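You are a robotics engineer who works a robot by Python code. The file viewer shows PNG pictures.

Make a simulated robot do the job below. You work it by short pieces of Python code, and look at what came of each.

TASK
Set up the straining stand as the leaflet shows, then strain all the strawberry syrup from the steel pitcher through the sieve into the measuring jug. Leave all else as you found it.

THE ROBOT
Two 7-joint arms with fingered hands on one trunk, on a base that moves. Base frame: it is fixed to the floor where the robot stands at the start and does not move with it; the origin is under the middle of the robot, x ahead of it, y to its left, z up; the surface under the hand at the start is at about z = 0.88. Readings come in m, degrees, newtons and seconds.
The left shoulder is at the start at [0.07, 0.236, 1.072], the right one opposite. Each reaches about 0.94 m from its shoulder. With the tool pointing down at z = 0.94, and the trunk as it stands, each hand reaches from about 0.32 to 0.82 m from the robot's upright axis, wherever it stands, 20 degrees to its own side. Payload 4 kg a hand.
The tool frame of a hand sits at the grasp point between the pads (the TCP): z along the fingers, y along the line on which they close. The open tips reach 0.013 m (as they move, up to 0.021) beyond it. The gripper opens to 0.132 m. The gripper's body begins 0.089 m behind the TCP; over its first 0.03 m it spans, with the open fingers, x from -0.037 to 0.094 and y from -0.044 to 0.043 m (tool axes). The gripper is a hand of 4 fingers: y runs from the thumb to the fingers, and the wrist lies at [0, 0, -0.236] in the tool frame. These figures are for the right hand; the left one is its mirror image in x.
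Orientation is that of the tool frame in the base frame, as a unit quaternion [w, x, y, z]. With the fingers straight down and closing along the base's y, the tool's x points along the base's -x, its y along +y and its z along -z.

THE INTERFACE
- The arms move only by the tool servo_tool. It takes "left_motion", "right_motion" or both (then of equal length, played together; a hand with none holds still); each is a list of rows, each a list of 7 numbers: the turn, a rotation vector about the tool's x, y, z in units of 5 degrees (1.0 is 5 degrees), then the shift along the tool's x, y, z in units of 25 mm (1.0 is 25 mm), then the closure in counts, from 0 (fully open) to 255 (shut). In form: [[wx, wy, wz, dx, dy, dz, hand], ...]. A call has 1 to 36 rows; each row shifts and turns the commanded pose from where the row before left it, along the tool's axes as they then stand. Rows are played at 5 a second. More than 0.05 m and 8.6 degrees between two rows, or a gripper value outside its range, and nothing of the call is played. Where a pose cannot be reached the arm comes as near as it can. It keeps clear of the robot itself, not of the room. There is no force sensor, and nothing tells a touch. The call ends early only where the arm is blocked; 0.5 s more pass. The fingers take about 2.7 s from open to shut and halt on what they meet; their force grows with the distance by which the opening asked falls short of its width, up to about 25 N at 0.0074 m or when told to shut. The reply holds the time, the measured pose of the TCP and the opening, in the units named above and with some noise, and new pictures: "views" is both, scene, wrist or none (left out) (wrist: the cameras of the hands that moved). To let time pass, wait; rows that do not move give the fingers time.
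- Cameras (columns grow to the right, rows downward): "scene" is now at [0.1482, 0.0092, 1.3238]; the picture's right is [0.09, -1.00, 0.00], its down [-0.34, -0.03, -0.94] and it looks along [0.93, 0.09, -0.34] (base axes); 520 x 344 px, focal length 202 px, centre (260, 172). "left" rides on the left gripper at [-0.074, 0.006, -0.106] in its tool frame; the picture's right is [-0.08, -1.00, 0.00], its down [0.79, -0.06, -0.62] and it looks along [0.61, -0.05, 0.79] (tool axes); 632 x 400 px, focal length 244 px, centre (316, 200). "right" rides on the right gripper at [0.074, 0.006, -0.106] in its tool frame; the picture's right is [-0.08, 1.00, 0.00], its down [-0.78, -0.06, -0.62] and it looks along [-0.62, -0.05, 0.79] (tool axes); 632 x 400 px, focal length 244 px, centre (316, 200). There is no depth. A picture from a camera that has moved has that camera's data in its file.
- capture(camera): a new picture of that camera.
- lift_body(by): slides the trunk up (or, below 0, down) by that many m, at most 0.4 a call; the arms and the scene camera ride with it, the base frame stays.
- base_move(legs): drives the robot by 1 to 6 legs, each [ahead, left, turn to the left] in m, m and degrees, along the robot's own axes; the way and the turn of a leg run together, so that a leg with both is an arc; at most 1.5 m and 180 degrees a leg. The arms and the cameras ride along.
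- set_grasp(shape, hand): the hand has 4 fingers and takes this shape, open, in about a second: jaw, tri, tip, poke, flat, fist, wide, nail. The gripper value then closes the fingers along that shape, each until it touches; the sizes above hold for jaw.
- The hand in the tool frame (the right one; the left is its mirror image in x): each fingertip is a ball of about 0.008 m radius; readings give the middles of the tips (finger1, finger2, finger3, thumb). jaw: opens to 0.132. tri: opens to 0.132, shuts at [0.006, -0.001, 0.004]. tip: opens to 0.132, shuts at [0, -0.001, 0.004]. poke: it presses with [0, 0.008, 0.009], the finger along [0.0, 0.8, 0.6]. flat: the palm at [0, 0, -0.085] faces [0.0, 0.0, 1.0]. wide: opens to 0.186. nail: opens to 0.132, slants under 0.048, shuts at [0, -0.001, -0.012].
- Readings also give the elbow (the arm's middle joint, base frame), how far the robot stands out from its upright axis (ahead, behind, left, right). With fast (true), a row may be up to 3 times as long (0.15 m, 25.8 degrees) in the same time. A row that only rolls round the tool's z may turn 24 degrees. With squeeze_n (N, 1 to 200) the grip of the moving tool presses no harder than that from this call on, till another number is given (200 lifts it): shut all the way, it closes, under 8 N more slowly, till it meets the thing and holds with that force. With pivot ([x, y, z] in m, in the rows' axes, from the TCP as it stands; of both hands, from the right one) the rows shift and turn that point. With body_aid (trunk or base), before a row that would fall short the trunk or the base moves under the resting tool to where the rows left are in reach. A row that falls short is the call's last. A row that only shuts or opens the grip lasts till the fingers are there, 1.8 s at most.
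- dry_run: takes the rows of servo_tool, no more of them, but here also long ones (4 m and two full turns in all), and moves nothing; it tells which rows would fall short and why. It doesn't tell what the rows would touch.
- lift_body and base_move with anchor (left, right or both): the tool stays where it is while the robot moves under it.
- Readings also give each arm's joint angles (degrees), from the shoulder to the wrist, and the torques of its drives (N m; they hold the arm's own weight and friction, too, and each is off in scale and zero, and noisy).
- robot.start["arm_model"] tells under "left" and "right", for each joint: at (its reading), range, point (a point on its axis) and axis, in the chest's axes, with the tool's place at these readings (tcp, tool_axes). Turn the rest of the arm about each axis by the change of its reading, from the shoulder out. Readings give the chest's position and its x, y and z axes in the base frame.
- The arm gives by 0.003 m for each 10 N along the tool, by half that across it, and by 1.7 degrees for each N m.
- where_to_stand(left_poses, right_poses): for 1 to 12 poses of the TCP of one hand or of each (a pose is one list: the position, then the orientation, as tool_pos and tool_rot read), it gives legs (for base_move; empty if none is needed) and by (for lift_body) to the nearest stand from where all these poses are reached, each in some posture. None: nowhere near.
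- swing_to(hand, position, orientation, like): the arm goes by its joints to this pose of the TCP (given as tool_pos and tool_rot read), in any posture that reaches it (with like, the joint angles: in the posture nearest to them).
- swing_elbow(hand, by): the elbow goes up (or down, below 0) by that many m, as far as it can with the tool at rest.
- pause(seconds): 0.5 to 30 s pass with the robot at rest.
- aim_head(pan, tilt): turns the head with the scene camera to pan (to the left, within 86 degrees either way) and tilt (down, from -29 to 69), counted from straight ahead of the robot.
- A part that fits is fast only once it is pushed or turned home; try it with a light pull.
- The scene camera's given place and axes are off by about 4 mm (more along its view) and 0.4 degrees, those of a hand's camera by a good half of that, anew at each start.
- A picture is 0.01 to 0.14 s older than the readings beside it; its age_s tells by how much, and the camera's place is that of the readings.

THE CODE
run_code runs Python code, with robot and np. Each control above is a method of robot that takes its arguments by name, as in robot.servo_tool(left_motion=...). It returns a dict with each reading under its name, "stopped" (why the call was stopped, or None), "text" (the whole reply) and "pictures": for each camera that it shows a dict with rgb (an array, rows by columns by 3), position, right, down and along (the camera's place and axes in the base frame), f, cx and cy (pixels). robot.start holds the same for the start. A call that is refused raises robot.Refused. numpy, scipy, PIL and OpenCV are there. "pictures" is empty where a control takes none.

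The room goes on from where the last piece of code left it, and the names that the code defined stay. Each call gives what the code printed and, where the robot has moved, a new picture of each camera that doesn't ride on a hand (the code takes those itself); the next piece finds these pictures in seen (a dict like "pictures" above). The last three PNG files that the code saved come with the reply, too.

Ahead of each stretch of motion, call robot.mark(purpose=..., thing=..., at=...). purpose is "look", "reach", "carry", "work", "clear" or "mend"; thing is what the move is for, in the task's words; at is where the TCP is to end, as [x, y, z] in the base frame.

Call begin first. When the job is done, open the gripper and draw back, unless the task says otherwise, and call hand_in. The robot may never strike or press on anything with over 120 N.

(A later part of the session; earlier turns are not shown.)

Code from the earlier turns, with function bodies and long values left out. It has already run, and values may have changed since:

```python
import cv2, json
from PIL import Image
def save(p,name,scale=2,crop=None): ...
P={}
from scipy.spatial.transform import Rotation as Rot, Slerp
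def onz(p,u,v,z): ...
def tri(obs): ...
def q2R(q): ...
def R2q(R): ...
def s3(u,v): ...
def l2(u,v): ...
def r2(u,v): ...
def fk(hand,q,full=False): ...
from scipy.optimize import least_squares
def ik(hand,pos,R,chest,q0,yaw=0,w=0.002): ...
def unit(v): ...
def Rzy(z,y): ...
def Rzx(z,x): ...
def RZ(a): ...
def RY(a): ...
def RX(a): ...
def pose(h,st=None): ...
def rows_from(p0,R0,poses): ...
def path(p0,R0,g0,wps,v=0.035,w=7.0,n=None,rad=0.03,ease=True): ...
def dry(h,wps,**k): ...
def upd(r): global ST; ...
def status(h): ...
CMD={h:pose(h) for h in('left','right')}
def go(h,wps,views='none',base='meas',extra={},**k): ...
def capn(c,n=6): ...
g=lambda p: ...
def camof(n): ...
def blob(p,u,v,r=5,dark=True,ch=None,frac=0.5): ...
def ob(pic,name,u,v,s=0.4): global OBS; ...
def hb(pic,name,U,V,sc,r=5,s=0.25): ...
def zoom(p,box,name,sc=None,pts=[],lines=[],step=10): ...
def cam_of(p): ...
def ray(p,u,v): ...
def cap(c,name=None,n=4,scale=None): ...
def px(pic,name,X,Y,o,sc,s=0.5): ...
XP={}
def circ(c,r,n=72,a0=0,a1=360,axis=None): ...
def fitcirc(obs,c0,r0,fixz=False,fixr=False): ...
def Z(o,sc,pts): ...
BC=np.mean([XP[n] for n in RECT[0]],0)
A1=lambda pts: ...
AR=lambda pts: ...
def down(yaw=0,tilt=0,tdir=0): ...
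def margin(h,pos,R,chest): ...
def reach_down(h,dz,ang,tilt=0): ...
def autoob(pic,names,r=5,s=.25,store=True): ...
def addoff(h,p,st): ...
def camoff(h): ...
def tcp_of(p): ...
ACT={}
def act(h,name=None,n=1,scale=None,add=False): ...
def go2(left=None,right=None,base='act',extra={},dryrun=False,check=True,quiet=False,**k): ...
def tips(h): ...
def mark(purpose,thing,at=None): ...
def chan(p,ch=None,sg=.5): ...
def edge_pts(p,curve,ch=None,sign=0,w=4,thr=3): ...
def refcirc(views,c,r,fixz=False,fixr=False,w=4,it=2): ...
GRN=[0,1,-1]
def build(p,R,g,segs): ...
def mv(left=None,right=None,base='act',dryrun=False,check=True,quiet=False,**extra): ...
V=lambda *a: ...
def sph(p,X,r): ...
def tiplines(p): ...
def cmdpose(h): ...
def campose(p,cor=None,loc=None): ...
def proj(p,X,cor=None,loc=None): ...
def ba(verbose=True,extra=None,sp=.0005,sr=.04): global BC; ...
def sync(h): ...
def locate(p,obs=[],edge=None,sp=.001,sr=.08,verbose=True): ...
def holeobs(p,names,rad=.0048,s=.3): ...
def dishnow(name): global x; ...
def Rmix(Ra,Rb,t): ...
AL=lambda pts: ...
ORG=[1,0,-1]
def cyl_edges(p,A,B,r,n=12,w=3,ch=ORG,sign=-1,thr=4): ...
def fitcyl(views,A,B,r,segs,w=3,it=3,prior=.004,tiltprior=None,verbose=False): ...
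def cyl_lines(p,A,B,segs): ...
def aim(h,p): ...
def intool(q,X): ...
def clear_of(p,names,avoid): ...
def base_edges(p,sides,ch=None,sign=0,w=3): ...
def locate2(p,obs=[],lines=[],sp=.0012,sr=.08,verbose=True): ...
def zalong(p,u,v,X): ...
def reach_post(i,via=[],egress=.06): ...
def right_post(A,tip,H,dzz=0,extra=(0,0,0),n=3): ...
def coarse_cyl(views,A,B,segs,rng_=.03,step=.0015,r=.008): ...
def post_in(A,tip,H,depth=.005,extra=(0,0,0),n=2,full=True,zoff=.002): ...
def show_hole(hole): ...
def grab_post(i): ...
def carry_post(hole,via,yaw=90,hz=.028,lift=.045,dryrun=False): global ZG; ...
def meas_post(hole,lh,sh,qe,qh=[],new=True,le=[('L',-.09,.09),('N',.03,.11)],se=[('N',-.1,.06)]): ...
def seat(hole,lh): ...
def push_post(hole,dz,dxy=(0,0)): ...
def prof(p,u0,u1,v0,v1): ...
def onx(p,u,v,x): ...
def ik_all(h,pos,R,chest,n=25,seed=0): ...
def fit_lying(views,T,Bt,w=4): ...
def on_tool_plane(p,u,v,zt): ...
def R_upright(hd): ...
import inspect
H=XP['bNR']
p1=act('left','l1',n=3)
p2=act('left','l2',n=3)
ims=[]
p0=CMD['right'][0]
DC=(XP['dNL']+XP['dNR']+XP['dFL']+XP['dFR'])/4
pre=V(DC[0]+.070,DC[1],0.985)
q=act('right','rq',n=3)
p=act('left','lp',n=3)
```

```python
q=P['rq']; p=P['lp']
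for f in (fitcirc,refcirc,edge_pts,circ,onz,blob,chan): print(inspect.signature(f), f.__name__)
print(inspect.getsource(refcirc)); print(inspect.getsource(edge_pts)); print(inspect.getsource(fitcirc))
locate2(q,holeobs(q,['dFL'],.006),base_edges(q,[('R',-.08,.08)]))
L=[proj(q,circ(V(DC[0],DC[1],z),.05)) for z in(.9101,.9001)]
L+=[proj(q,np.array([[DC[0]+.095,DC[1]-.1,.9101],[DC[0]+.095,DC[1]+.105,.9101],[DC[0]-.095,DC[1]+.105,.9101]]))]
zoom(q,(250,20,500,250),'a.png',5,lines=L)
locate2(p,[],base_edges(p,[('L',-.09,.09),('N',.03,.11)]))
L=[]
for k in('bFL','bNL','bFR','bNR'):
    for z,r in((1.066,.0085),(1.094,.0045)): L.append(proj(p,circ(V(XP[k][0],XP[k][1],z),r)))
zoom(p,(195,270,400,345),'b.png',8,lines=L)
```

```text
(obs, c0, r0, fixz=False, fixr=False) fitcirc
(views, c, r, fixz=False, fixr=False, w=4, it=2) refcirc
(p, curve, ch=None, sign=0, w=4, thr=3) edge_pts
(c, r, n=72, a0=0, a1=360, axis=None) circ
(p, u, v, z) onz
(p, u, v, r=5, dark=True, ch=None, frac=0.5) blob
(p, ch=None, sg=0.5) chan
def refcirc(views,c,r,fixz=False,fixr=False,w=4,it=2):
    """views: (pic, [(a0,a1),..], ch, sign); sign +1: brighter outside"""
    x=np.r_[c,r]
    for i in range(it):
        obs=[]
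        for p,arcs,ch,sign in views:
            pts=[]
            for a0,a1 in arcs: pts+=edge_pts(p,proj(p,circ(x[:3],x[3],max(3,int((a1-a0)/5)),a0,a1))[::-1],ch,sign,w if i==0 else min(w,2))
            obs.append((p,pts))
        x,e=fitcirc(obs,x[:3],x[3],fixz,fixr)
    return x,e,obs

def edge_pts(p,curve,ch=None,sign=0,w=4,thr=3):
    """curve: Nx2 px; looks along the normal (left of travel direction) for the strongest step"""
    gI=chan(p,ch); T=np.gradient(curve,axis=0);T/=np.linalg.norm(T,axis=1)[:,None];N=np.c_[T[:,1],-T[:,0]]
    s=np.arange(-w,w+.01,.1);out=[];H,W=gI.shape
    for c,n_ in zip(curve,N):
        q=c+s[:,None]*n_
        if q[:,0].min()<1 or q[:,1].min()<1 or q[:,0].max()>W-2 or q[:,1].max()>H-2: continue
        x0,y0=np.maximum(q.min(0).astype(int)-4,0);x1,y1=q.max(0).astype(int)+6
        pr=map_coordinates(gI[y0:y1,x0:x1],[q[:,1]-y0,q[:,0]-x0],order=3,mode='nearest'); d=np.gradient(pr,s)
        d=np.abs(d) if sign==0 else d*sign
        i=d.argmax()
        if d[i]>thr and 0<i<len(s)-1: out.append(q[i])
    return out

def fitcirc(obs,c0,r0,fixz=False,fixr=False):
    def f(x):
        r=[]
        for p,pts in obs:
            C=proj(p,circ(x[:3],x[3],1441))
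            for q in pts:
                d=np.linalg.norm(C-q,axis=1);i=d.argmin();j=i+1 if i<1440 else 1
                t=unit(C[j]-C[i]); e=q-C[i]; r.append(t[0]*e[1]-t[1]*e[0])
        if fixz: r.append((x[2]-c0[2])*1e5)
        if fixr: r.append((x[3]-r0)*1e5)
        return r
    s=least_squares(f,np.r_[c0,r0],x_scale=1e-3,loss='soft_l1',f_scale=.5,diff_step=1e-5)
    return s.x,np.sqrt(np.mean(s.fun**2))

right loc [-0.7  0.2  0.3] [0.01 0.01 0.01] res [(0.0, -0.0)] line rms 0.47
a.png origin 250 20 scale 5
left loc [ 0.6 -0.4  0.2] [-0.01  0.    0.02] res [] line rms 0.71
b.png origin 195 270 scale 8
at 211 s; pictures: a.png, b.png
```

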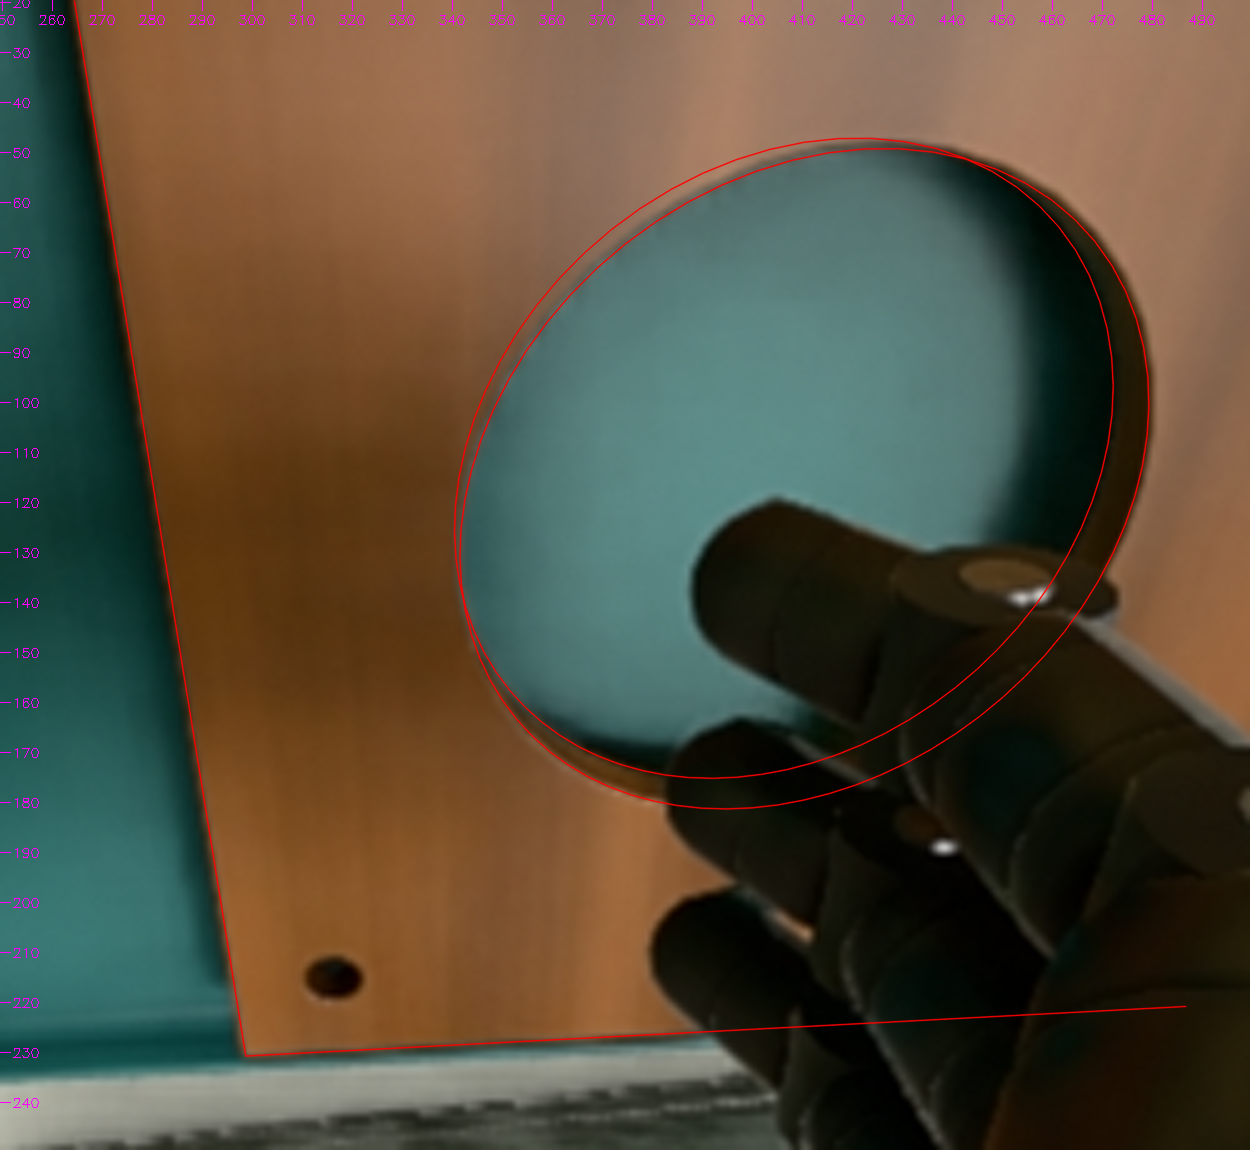

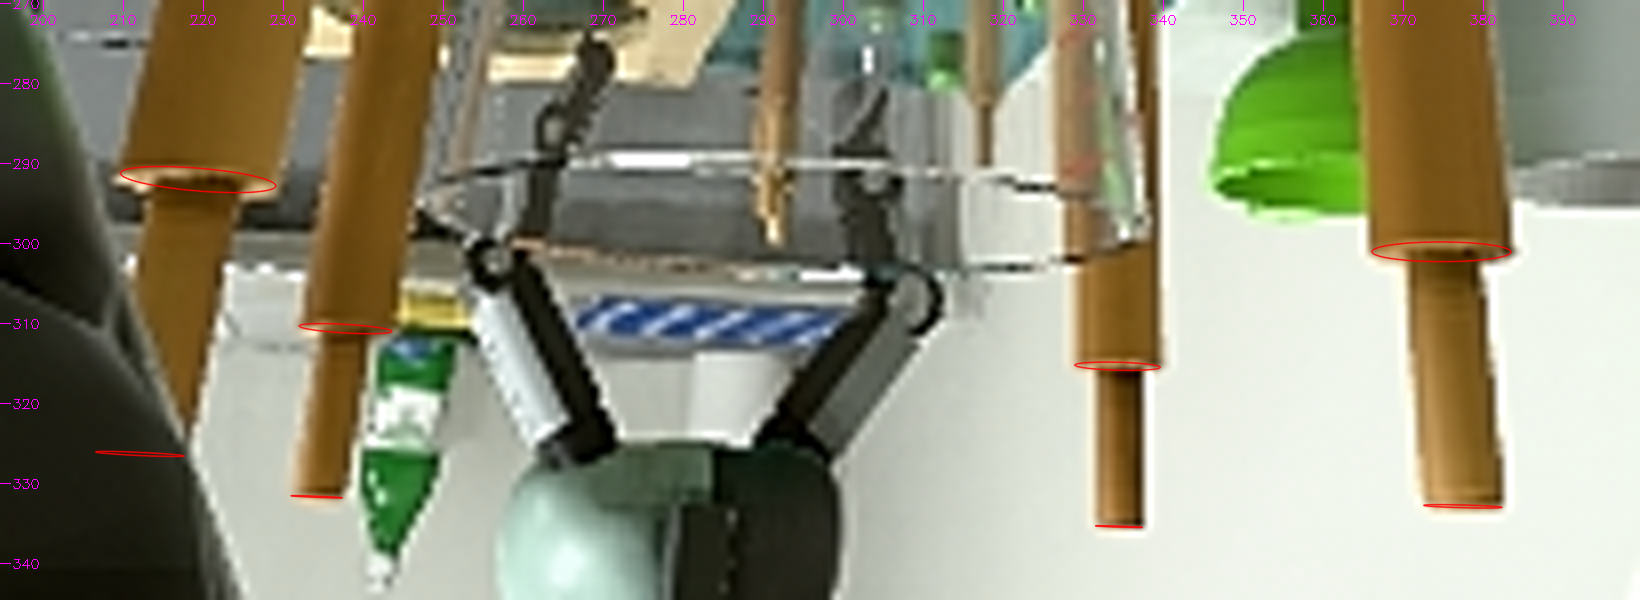

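```python
Gd=V(DC[0]+.0695,DC[1],0.9098)
mark('reach','dark board',Gd)
mv(right=[([(Gd+[-.0012,.001,-.001],down(90),122)],dict(v=.025))],base='cmd')
q=act('right','rq',n=3)
locate2(q,holeobs(q,['dFL'],.006),base_edges(q,[('R',-.08,.08)]))
L=[proj(q,circ(V(DC[0],DC[1],z),.05)) for z in(.9101,.9001)]
L+=[proj(q,np.array([[DC[0]+.095,DC[1]-.05,.9101],[DC[0]+.095,DC[1]+.105,.9101],[DC[0]-.095,DC[1]+.105,.9101]]))]
zoom(q,(150,20,632,330),'a.png',3,lines=L); tips('right')
```

```text
right 5 rows t=212.1 at [ 0.5701 -0.1408  0.9104] err [ 2.  -1.9  1.6] mm [ 0.07 -0.02  0.29] open 0.0693
   q [102.0, 43.0, -124.9, 104.3, -61.9, 2.0, -31.1] tq [20.25, -0.84, 8.29, -1.42, 0.15, -0.06, 0.03] elbow [0.4058, -0.335, 1.3572]
right loc [-1.6  0.6  1.3] [0.02 0.01 0.01] res [(0.0, -0.0)] line rms 3.48
a.png origin 150 20 scale 3
right jaw open 0.0693 [[0.0227, 0.0431, 0.0045], [0.0004, 0.0434, 0.0053], [-0.0233, 0.0427, 0.0068], [0.0002, -0.0446, 0.0041]]
at 212 s; pictures: scene, a.png
```

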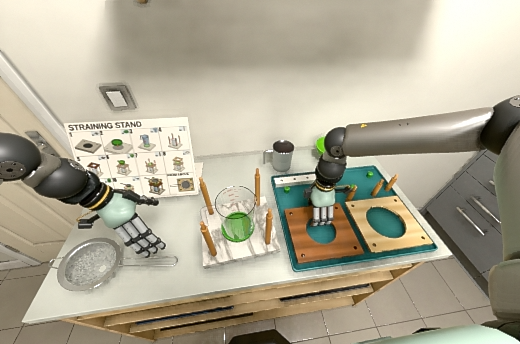

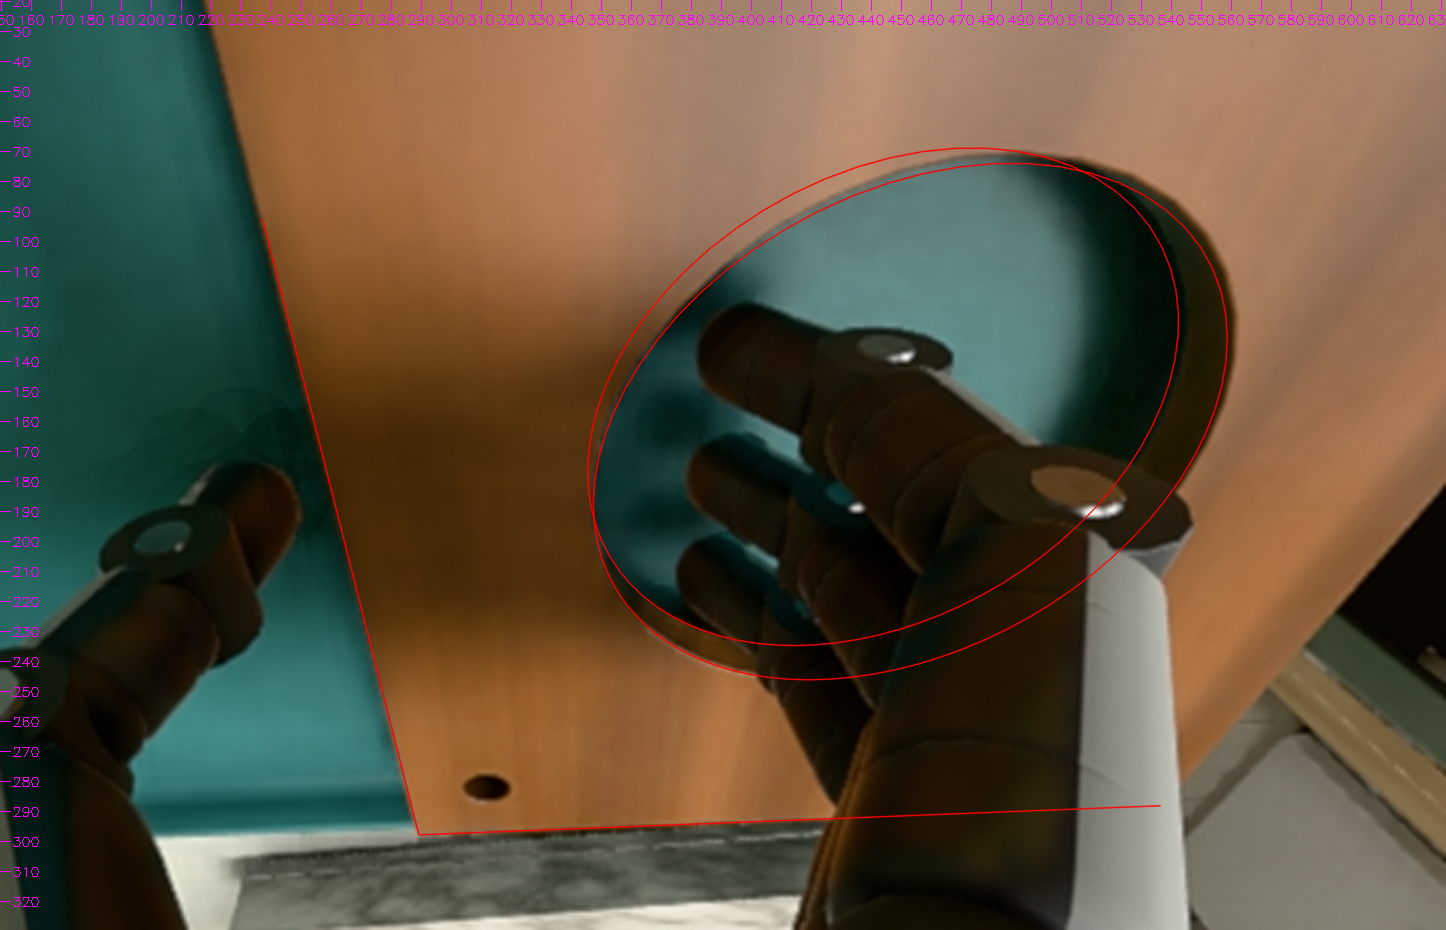

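```python
print(GRN,ORG)
RED=np.array([1.,0,0])
def bd_curves(rh,arcs,edges):
    cs=[]
    for a0,a1 in arcs:
        t=np.radians(np.linspace(a0,a1,max(4,int(abs(a1-a0)/5)))); cs.append(('c',np.c_[rh*np.cos(t),rh*np.sin(t),0*t]))
    for nm,t0,t1 in edges:
        t=np.linspace(t0,t1,max(4,int(abs(t1-t0)/.005)));o=np.ones_like(t)
        cs.append((nm,{'F':np.c_[.095*o,t,0*t],'N':np.c_[-.095*o,t,0*t],'L':np.c_[t,.105*o,0*t],'R':np.c_[t,-.105*o,0*t]}[nm]))
    return cs
BHO={'FL':V(.075,.085,0),'NL':V(-.075,.085,0),'FR':V(.075,-.085,0),'NR':V(-.075,-.085,0)}
def fit_board(views,c,R,rh,freer=False,it=3,ch=RED,verbose=True,prior=(.01,3)):
    """views: (pic,arcs,edges,holes); board top-face centre c and axes R"""
    c0,R0=np.array(c,float),R.copy(); x=np.zeros(7)
    pose=lambda x:(c0+x[:3],Rot.from_rotvec(x[3:6]).as_matrix()@R0)
    for i in range(it):
        c,R=pose(x); data=[];hs=[]
        for p,arcs,edges,holes in views:
            for nm,C in bd_curves(rh+x[6],arcs,edges):
                pts=edge_pts(p,proj(p,c+C@R.T),ch,0,5 if i==0 else 2,2)
                if pts:
                    pts=np.array(pts);o,M=campose(p); d=np.c_[(pts[:,0]+.5-p['cx'])/p['f'],(pts[:,1]+.5-p['cy'])/p['f'],np.ones(len(pts))]@M.T
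                    data.append((p,nm,o,d,pts))
            for hn in holes:
                X=c+R@BHO[hn]; ob=holeobs(p,[X],.0057)
                if ob: hs.append((p,hn,ob[0][1]))
        def f(x):
            c,R=pose(x);r=list(x[:3]/prior[0])+list(x[3:6]/np.radians(prior[1]))+[x[6]/(.002 if freer else 1e-6)]
            for p,nm,o,d,pts in data:
                t=((c-o)@R[:,2])/(d@R[:,2]); Y=(o+d*t[:,None]-c)@R
                e={'c':np.hypot(Y[:,0],Y[:,1])-rh-x[6],'F':Y[:,0]-.095,'N':Y[:,0]+.095,'L':Y[:,1]-.105,'R':Y[:,1]+.105}[nm]
                r+=list(e/(t/p['f'])/.3/np.sqrt(max(1,len(e)/10)))
            for p,hn,uv in hs: r+=list((proj(p,c+R@BHO[hn])-uv)/.15)
            return np.array(r)
        s=least_squares(f,x,x_scale=1e-3,loss='cauchy',f_scale=1);x=s.x
    c,R=pose(x); sd=np.sqrt(np.diag(np.linalg.pinv(s.jac.T@s.jac)))
    if verbose: print('board c',c,'rot',np.degrees(Rot.from_matrix(R).as_rotvec()).round(2),'rh',round(rh+x[6],4),'sd',(sd[:3]*1000).round(2),np.degrees(sd[3:6]).round(2),'rms',np.sqrt(np.mean(s.fun[7:]**2)).round(2),'holes',[(hn,(proj(p,c+R@BHO[hn])-uv).round(1).tolist()) for p,hn,uv in hs])
    return c,R,data
def board_lines(p,c,R,rh):
    o=campose(p)[0]; M=campose(p)[1]; L=[]
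    cs=bd_curves(rh,[(0,360)],[('F',-.105,.105),('N',-.105,.105),('L',-.095,.095),('R',-.095,.095)])
    for nm,C in cs:
        W=c+C@R.T; W=W[(W-o)@M[:,2]>.03]
        if len(W)>1: L.append(proj(p,W))
    for k in BHO:
        W=c+(circ(BHO[k],.0057))@R.T
        if ((W-o)@M[:,2]>.03).all(): L.append(proj(p,W))
    return L
q['loc']=np.zeros(6)
BV=([(-175,-20),(10,40)],[('F',-.05,.10),('L',.02,.09),('N',.01,.035)],['FL'])
c,R,data=fit_board([(q,*BV)],DC,np.eye(3),.05,freer=True)
print('in tool',intool(q,c))
zoom(q,(150,0,632,330),'a.png',3,lines=board_lines(q,c,R,.05),pts=[x for d in data for x in d[4]]);
```

```text
[0, 1, -1] [1, 0, -1]
board c [ 0.5016 -0.1417  0.9095] rot [0.05 0.03 0.01] rh 0.05 sd [0.06 0.15 0.08] [0.06 0.05 0.08] rms 0.88 holes [('FL', [-0.2, 0.2])]
in tool [0.0006 0.0684 0.0008]
a.png origin 150 0 scale 3
at 212 s; pictures: a.png
```

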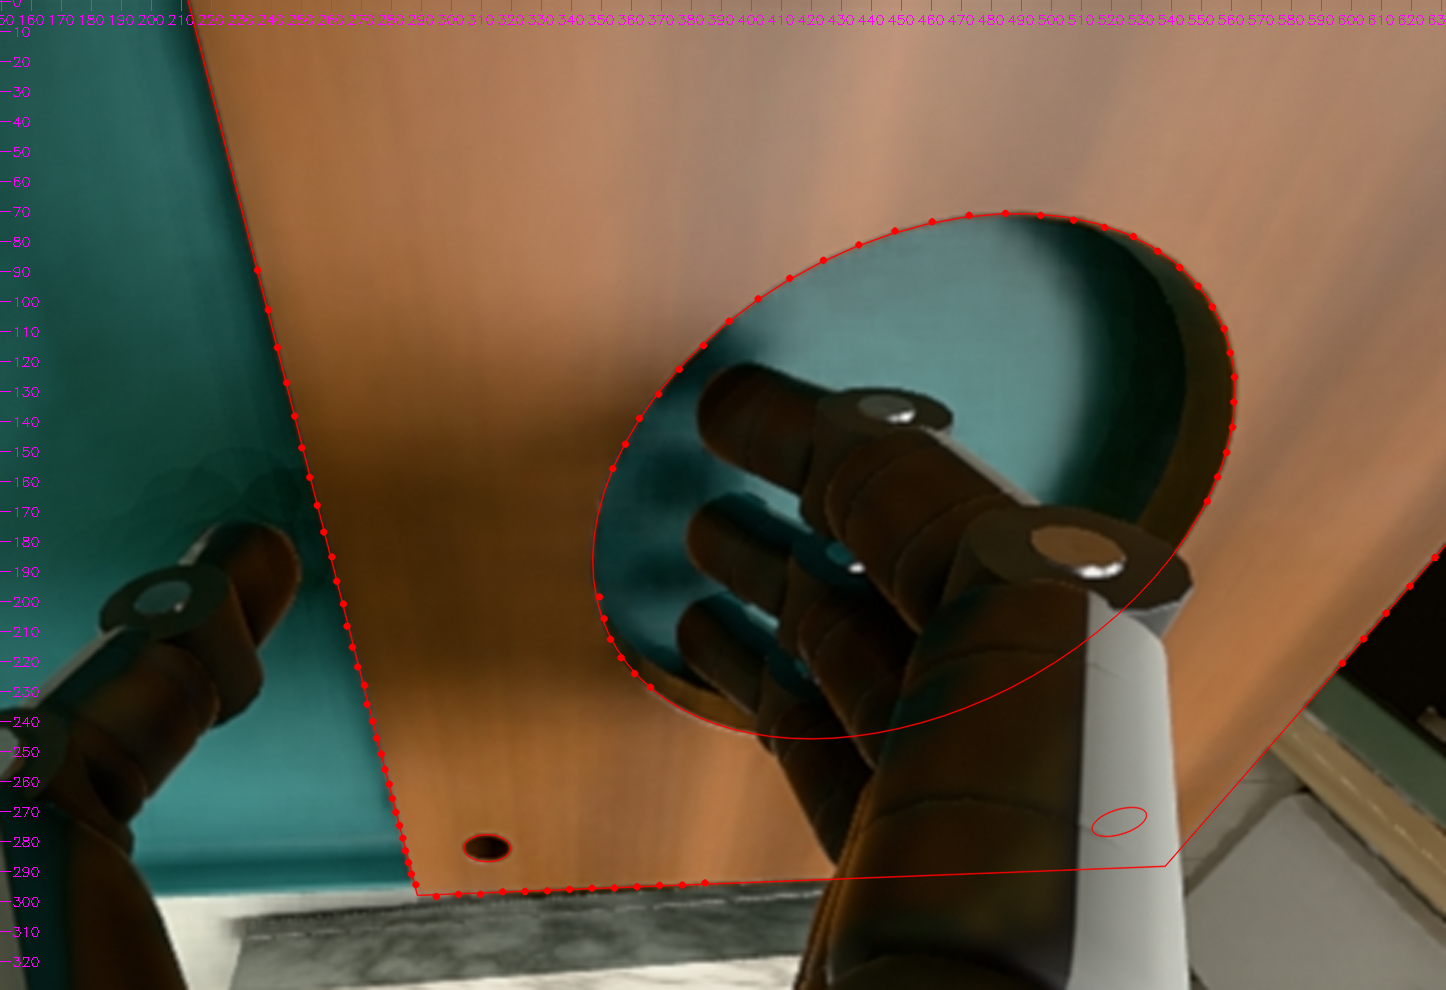

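```python
p0=CMD['right'][0]
mv(right=[([(p0+[0,0,-.0007],None,140)],dict(n=1)),255],base='cmd',squeeze_n=22); tips('right')
q=act('right','rq',n=2); q['loc']=np.zeros(6)
c,R,data=fit_board([(q,*BV)],c,R,.05); cT=intool(q,c); RT=ACT['right'][1].T@R; print('in tool',cT)
mark('carry','dark board',p0+[0,0,.04])
mv(right=[([(CMD['right'][0]+[0,0,.04],)],dict(n=4))],base='cmd'); tips('right')
q=act('right','rq',n=3); q['loc']=np.zeros(6)
tp,tR=ACT['right']
c,R,data=fit_board([(q,*BV)],tp+tR@cT,tR@RT,.05); cT=intool(q,c); RT=tR.T@R; print('in tool',cT)
zoom(q,(150,0,632,330),'a.png',3,lines=board_lines(q,c,R,.05),pts=[x for d in data for x in d[4]]);
p=act('left','lp',n=2); zoom(p,(190,200,340,320),'b.png',8);
```

```text
right 2 rows t=213.9 at [ 0.5685 -0.1404  0.9095] err [ 0.4 -1.6  1.4] mm [0.14 0.   0.26] open 0.0484
   q [101.8, 43.0, -125.0, 104.0, -61.7, 2.0, -31.4] tq [20.1, -0.8, 8.62, -1.59, 0.18, -0.11, 0.09] elbow [0.4052, -0.3296, 1.3543]
right jaw open 0.0484 [[0.0234, 0.0343, 0.0046], [0.0006, 0.026, 0.005], [-0.0235, 0.0316, 0.0055], [0.0006, -0.0343, 0.0048]]
board c [ 0.4991 -0.1406  0.9098] rot [0.09 0.06 0.02] rh 0.05 sd [0.06 0.08 0.08] [0.07 0.05 0.07] rms 0.97 holes [('FL', [-0.1, 0.1])]
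in tool [-0.0001  0.0694 -0.0003]
right 4 rows t=215.2 at [ 0.5697 -0.1394  0.9484] err [ 1.6 -0.5  0.3] mm [ 0.23 -0.33  0.21] open 0.0444
   q [106.0, 44.4, -122.9, 106.8, -65.8, 4.4, -30.1] tq [20.61, -1.08, 9.25, -1.54, -0.01, 0.11, 0.05] elbow [0.3957, -0.3376, 1.3769]
right jaw open 0.0444 [[0.0225, 0.0323, 0.0045], [0.0001, 0.0253, 0.0046], [-0.0227, 0.0309, 0.0045], [-0.0001, -0.0313, 0.0034]]
board c [ 0.4996 -0.1394  0.9443] rot [ 0.03 -2.47 -0.19] rh 0.05 sd [0.08 0.08 0.1 ] [0.08 0.05 0.08] rms 1.43 holes [('FL', [-0.4, -0.3])]
in tool [-0.0002  0.0701  0.0038]
a.png origin 150 0 scale 3
b.png origin 190 200 scale 8
at 215 s; pictures: scene, a.png, b.png
```

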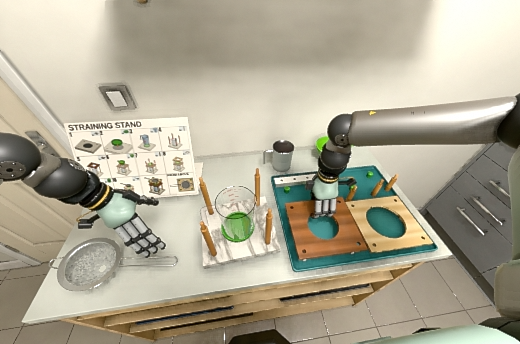

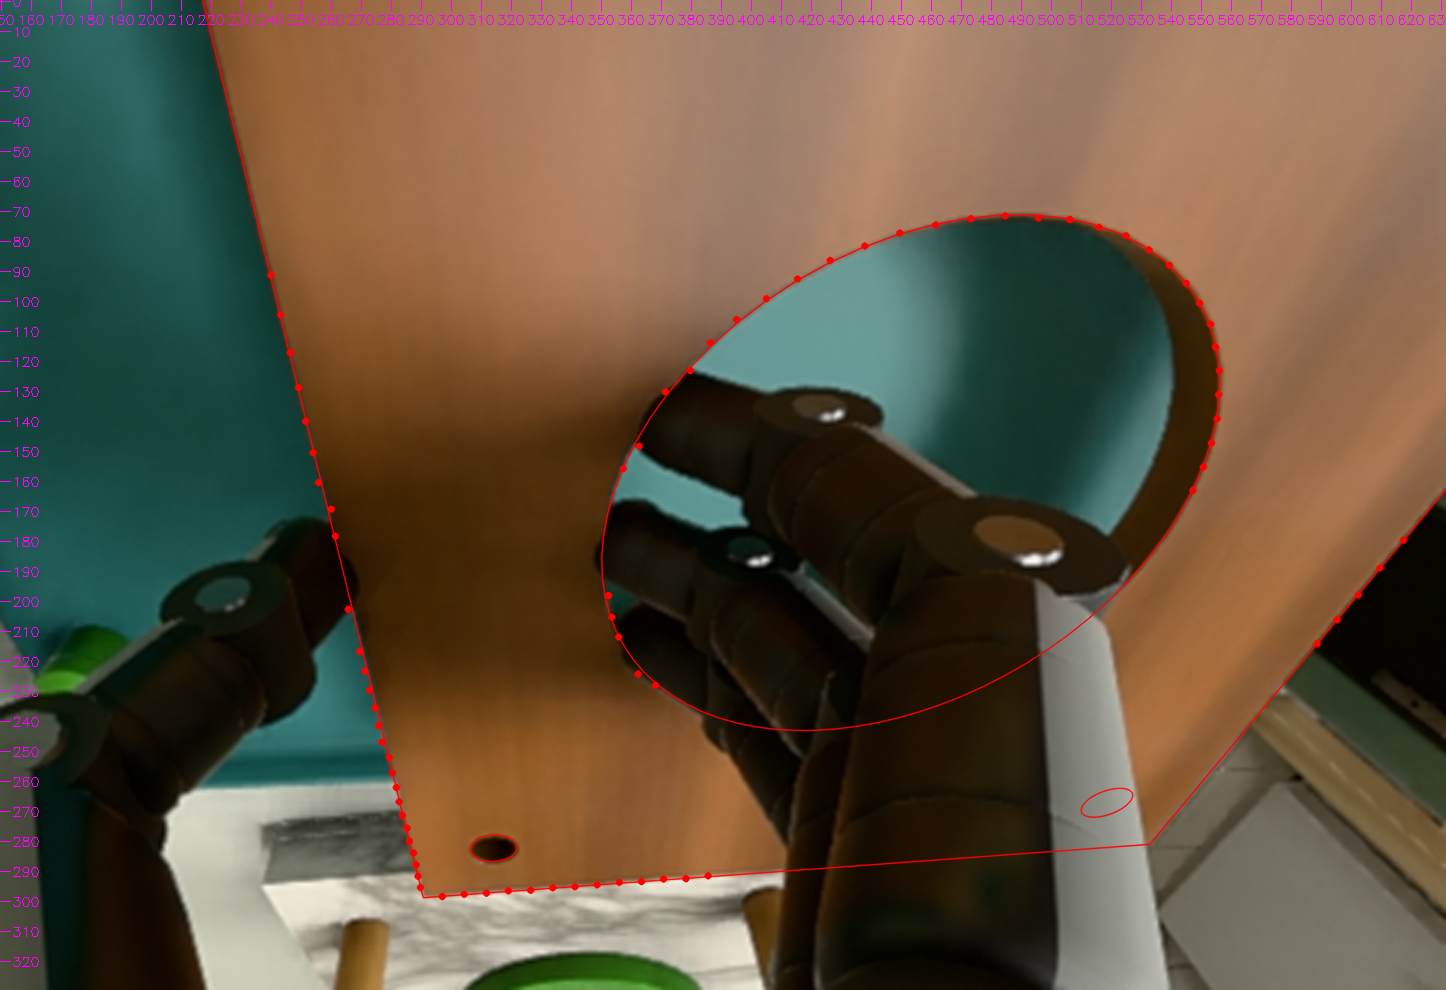

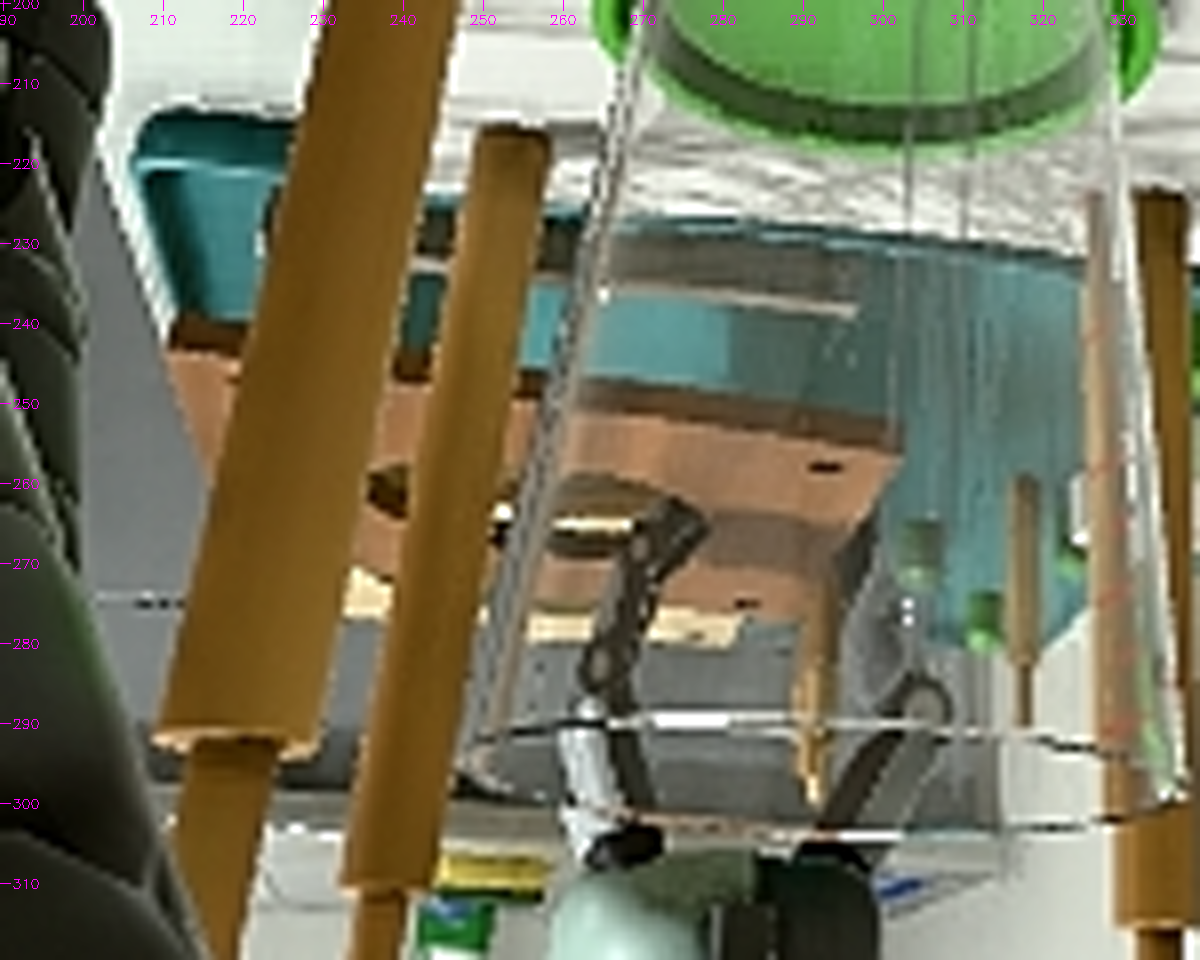

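```python
YAW=4.55
def tcp_for(c,Rb): 
    tR=Rb@RT.T; return np.array(c)-tR@cT,tR
tg,tRg=tcp_for(V(BC[0],BC[1],1.113),RZ(YAW))
p0=CMD['right'][0]; off=ACT['right'][0]-p0
Lhi=V(.525,.33,1.19)
mark('carry','dark board',tg)
mv(right=[([(V(p0[0]+.005,p0[1]+.005,1.135),Rmix(CMD['right'][1],tRg,.7)),(V(tg[0]-.005,tg[1]-.03,1.135),tRg),(tg-[.0005,-.001,.0005],tRg)],dict(v=.03,rad=.035))],
   left=[([(Lhi,)],dict(n=12))],base='cmd')
robot.pause(seconds=.5)
q=act('right','rq',n=3); q['loc']=np.zeros(6); tp,tR=ACT['right']; tips('right')
c,R,data=fit_board([(q,*BV)],tp+tR@cT,tR@RT,.05); cT=intool(q,c); RT=tR.T@R; print('in tool',cT)
p=act('left','lp',n=3); s=cap('scene','sc',n=3)
zoom(q,(0,0,632,400),'a.png',2,lines=board_lines(q,c,R,.05),pts=[x for d in data for x in d[4]]);
zoom(p,(150,0,470,340),'b.png',4,lines=board_lines(p,c,R,.05));
```

```text
left 18 rows t=219.3 at [0.5267 0.3303 1.1888] err [ 1.7  0.3 -1.2] mm [-0.06  0.02  0.04] open 0.1318
   q [132.3, 60.0, -110.9, 120.5, -70.8, 32.3, -12.5] tq [12.77, -7.23, 8.48, -3.92, 0.79, 0.05, 0.23] elbow [0.2884, 0.6418, 1.4435]
right 18 rows t=219.3 at [0.6205 0.142  1.1145] err [ 0.4 -1.   0.9] mm [-0.    0.1  -0.08] open 0.044
   q [120.7, -0.2, -118.0, 78.2, -69.3, 37.5, -17.7] tq [22.7, 3.28, 7.26, -7.48, 0.11, 0.13, 0.01] elbow [0.4368, -0.0853, 1.4813]
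right jaw open 0.044 [[0.0225, 0.0323, 0.0045], [0.0001, 0.0253, 0.0046], [-0.0227, 0.0309, 0.0045], [-0.0001, -0.0313, 0.0034]]
board c [0.5508 0.1365 1.113 ] rot [-0.25 -0.52  4.44] rh 0.05 sd [0.06 0.07 0.07] [0.06 0.05 0.08] rms 1.44 holes [('FL', [-0.2, -0.0])]
in tool [-0.0003  0.0702  0.0042]
a.png origin 0 0 scale 2
b.png origin 150 0 scale 4
at 220 s; pictures: scene, a.png, b.png
```

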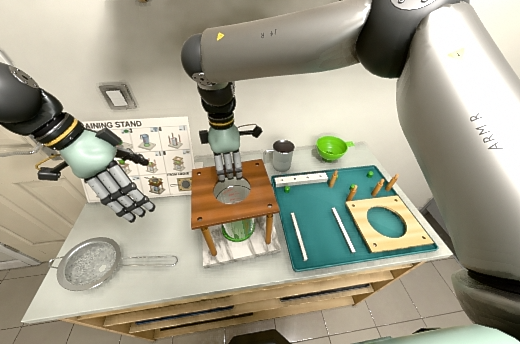

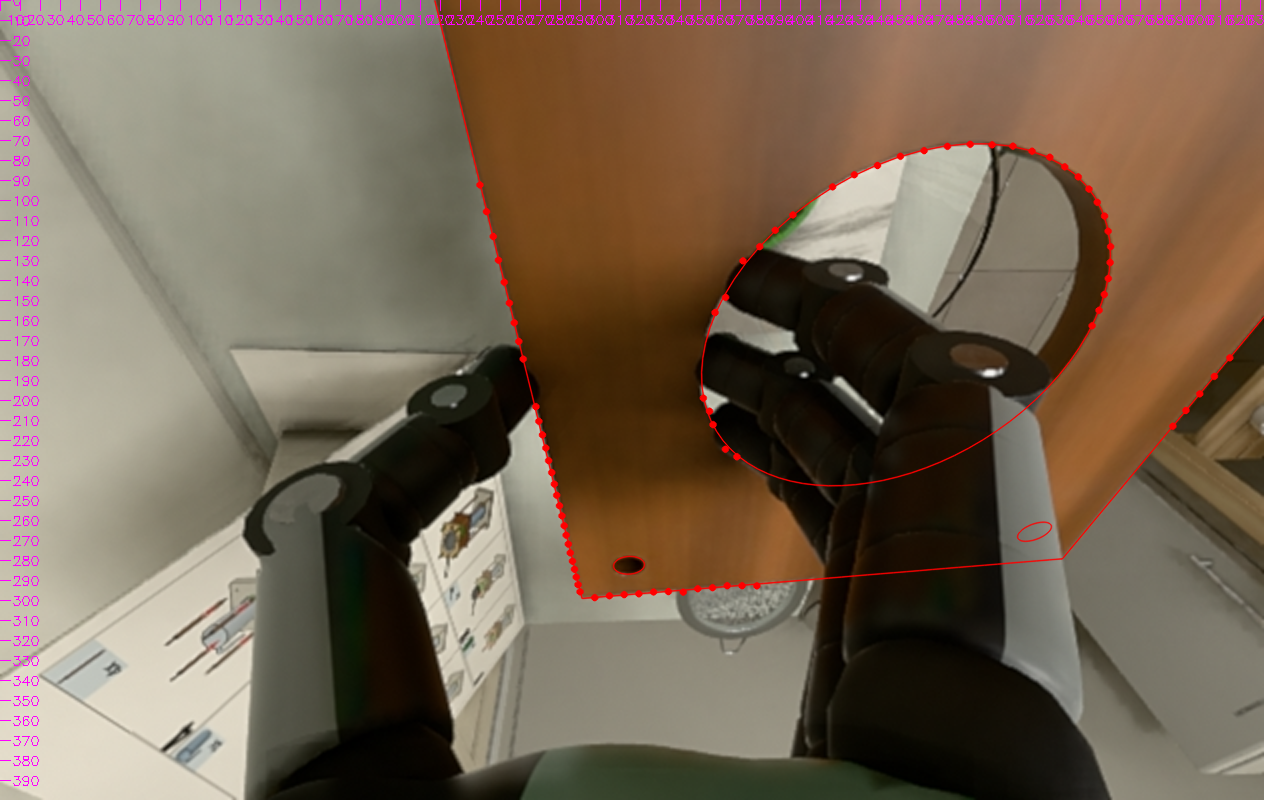

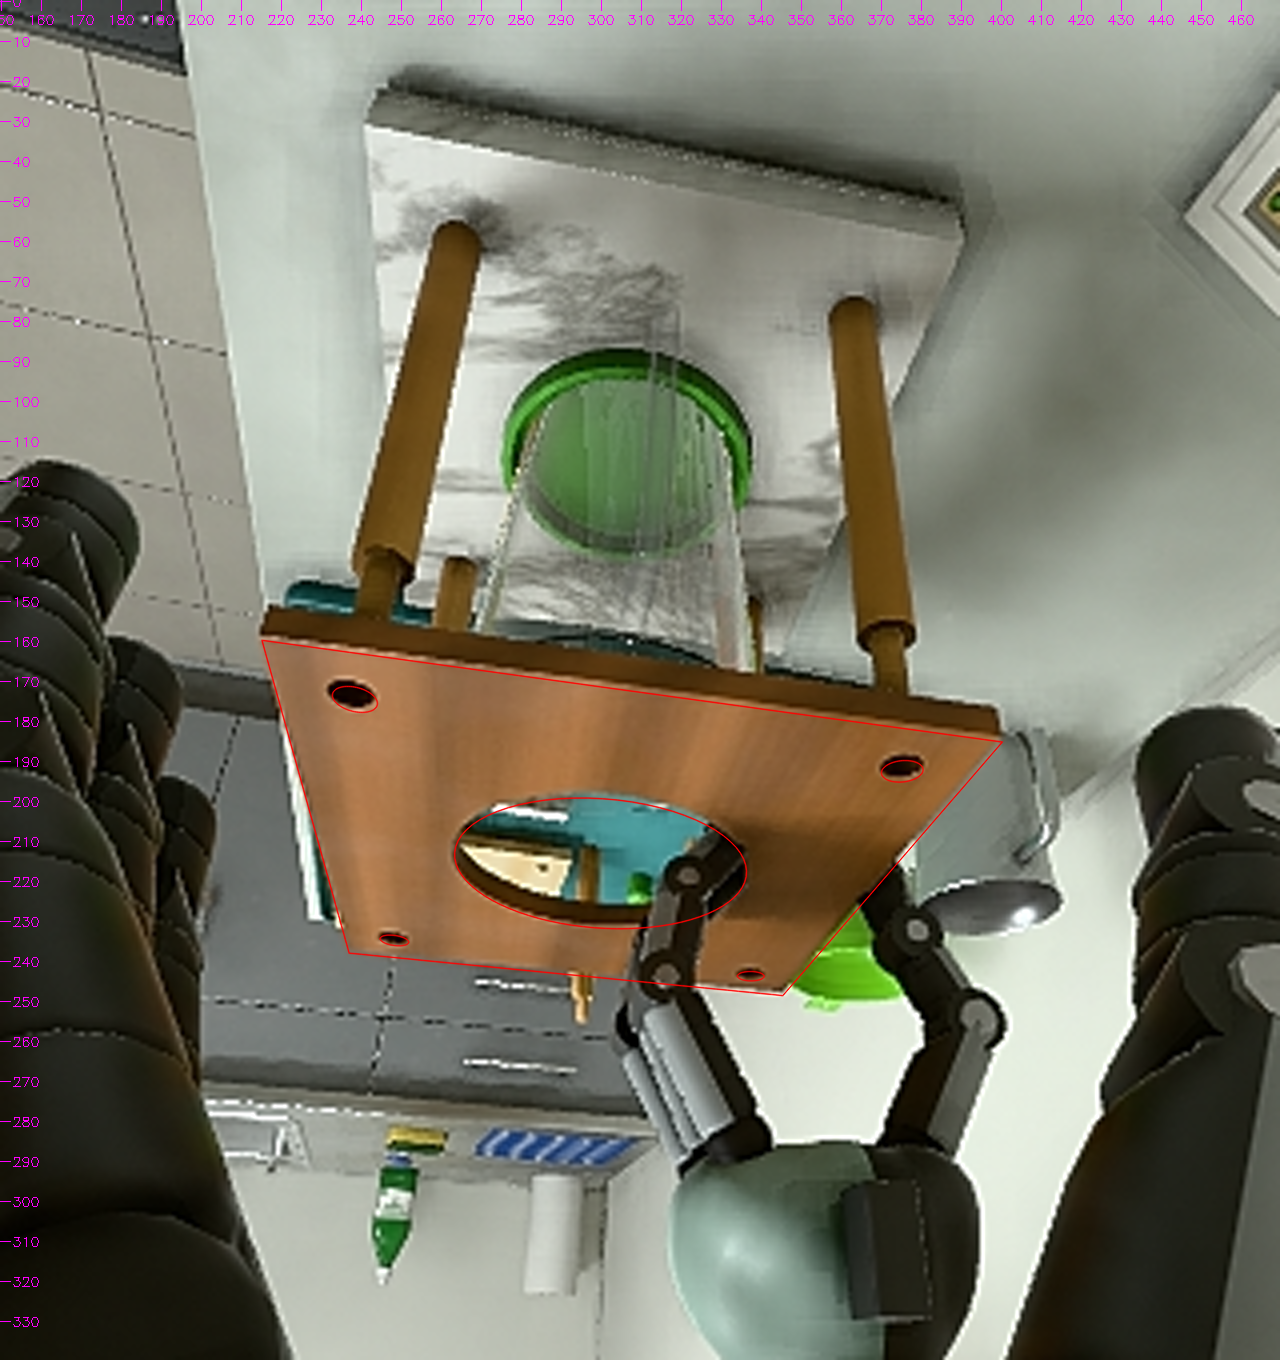

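```python
def locate3(p,obs=[],lines=[],cyls=[],sp=.0015,sr=.15,verbose=True,it=2):
    """cyls: (xy,z0,z1,r) upright known cylinders"""
    for i in range(it):
        ln=base_edges(p,lines) if lines else []
        cd=[]
        for X,z0,z1,r in cyls:
            a_,b_=V(X[0],X[1],z0),V(X[0],X[1],z1)
            pts=cyl_edges(p,a_,b_,r,n=max(4,int(abs(z1-z0)/.004)),w=3 if i==0 else 2)
            if pts: cd.append((np.array(pts),a_,r,p['f']/np.linalg.norm((a_+b_)/2-campose(p)[0])))
        def f(x):
            l=x[:6]; r=list(l[:3]/sp)+list(l[3:]/np.radians(sr))+[x[6]/.4]
            for X,uv,s in obs: r+=list((proj(p,X,None,l)-uv)/s)
            o,M=campose(p,None,l)
            D=lambda pts:np.c_[(pts[:,0]+.5-p['cx'])/p['f'],(pts[:,1]+.5-p['cy'])/p['f'],np.ones(len(pts))]@M.T
            for pts,C,nrm in ln:
                d=D(pts);Y=o+d*((C[2]-o[2])/d[:,2])[:,None]; r+=list(((Y-C)@nrm)/(.0004*np.sqrt(len(pts)/2)))
            for pts,a_,rr,sc in cd:
                nn=np.cross(D(pts),[0,0,1]);nn/=np.linalg.norm(nn,axis=1)[:,None]
                r+=list(((np.abs(nn@(a_-o))-rr)*sc-x[6])/.25/np.sqrt(max(1,len(pts)/10)))
            return np.array(r)
        s=least_squares(f,np.r_[p.get('loc',np.zeros(6)),0],x_scale=np.r_[[1e-3]*6,1],loss='soft_l1',f_scale=1); p['loc']=s.x[:6]
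    sd=np.sqrt(np.diag(np.linalg.pinv(s.jac.T@s.jac)))
    if verbose: print(p['cam'],'loc',(s.x[:3]*1000).round(1),np.degrees(s.x[3:6]).round(2),'bias',s.x[6].round(2),'sd',(sd[:3]*1000).round(2),np.degrees(sd[3:6]).round(2),'rms',np.sqrt(np.mean(s.fun[7:]**2)).round(2))
CY=[(XP['bFL'],.92,1.058,.0085),(XP['bNL'],.92,1.058,.0085),(XP['bFL'],1.072,1.082,.0048),(XP['bNL'],1.072,1.082,.0048),(XP['bNR'],.915,.94,.0085)]
ML=[('L',-.1,.1),('N',.0,.11),('F',.05,.11)]
LV=([(60,200)],[('F',.0,.1),('N',-.1,.1),('L',-.09,.09),('R',-.09,.02)],['FL','NL','FR','NR'])
def board_off(c,R):
    for k in BHO:
        X=c+R@(BHO[k]-[0,0,.01]); print('  ',k,((X-V(XP['b'+k][0],XP['b'+k][1],0))*1000).round(1))
p['loc']=np.zeros(6); locate3(p,[],ML,CY)
cl,Rl,data=fit_board([(p,*LV)],c,R,.05); board_off(cl,Rl); print('right cam:'); board_off(c,R)
L=board_lines(p,cl,Rl,.05)
for k in('bFL','bNL'): L+=cyl_lines(p,V(*XP[k][:2],1.1),V(*XP[k][:2],.9),[(.908,1.066,.0085),(1.066,1.094,.0048)])
zoom(p,(200,110,420,260),'b.png',7,lines=L,pts=[x for d in data for x in d[4]]);
```

```text
left loc [ 0.2 -0.7  0.3] [ 0.01 -0.09 -0.03] bias 0.02 sd [0.32 0.49 0.73] [0.1  0.05 0.07] rms 0.62
board c [0.55   0.1377 1.1129] rot [-0.23 -0.55  4.46] rh 0.05 sd [0.11 0.29 0.16] [0.05 0.09 0.1 ] rms 2.07 holes [('FL', [-0.0, 0.0]), ('NL', [-0.1, 0.1]), ('FR', [-0.0, 0.1]), ('NR', [-0.3, 0.0])]
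   FL [  -0.4    1.4 1103.3]
   NL [  -0.4    1.6 1101.9]
   FR [  -0.6    1.4 1104. ]
   NR [  -0.7    1.6 1102.6]
right cam:
   FL [   0.4    0.2 1103.3]
   NL [   0.4    0.4 1101.9]
   FR [   0.1    0.2 1104.1]
   NR [   0.1    0.5 1102.7]
b.png origin 200 110 scale 7
at 220 s; pictures: b.png
```

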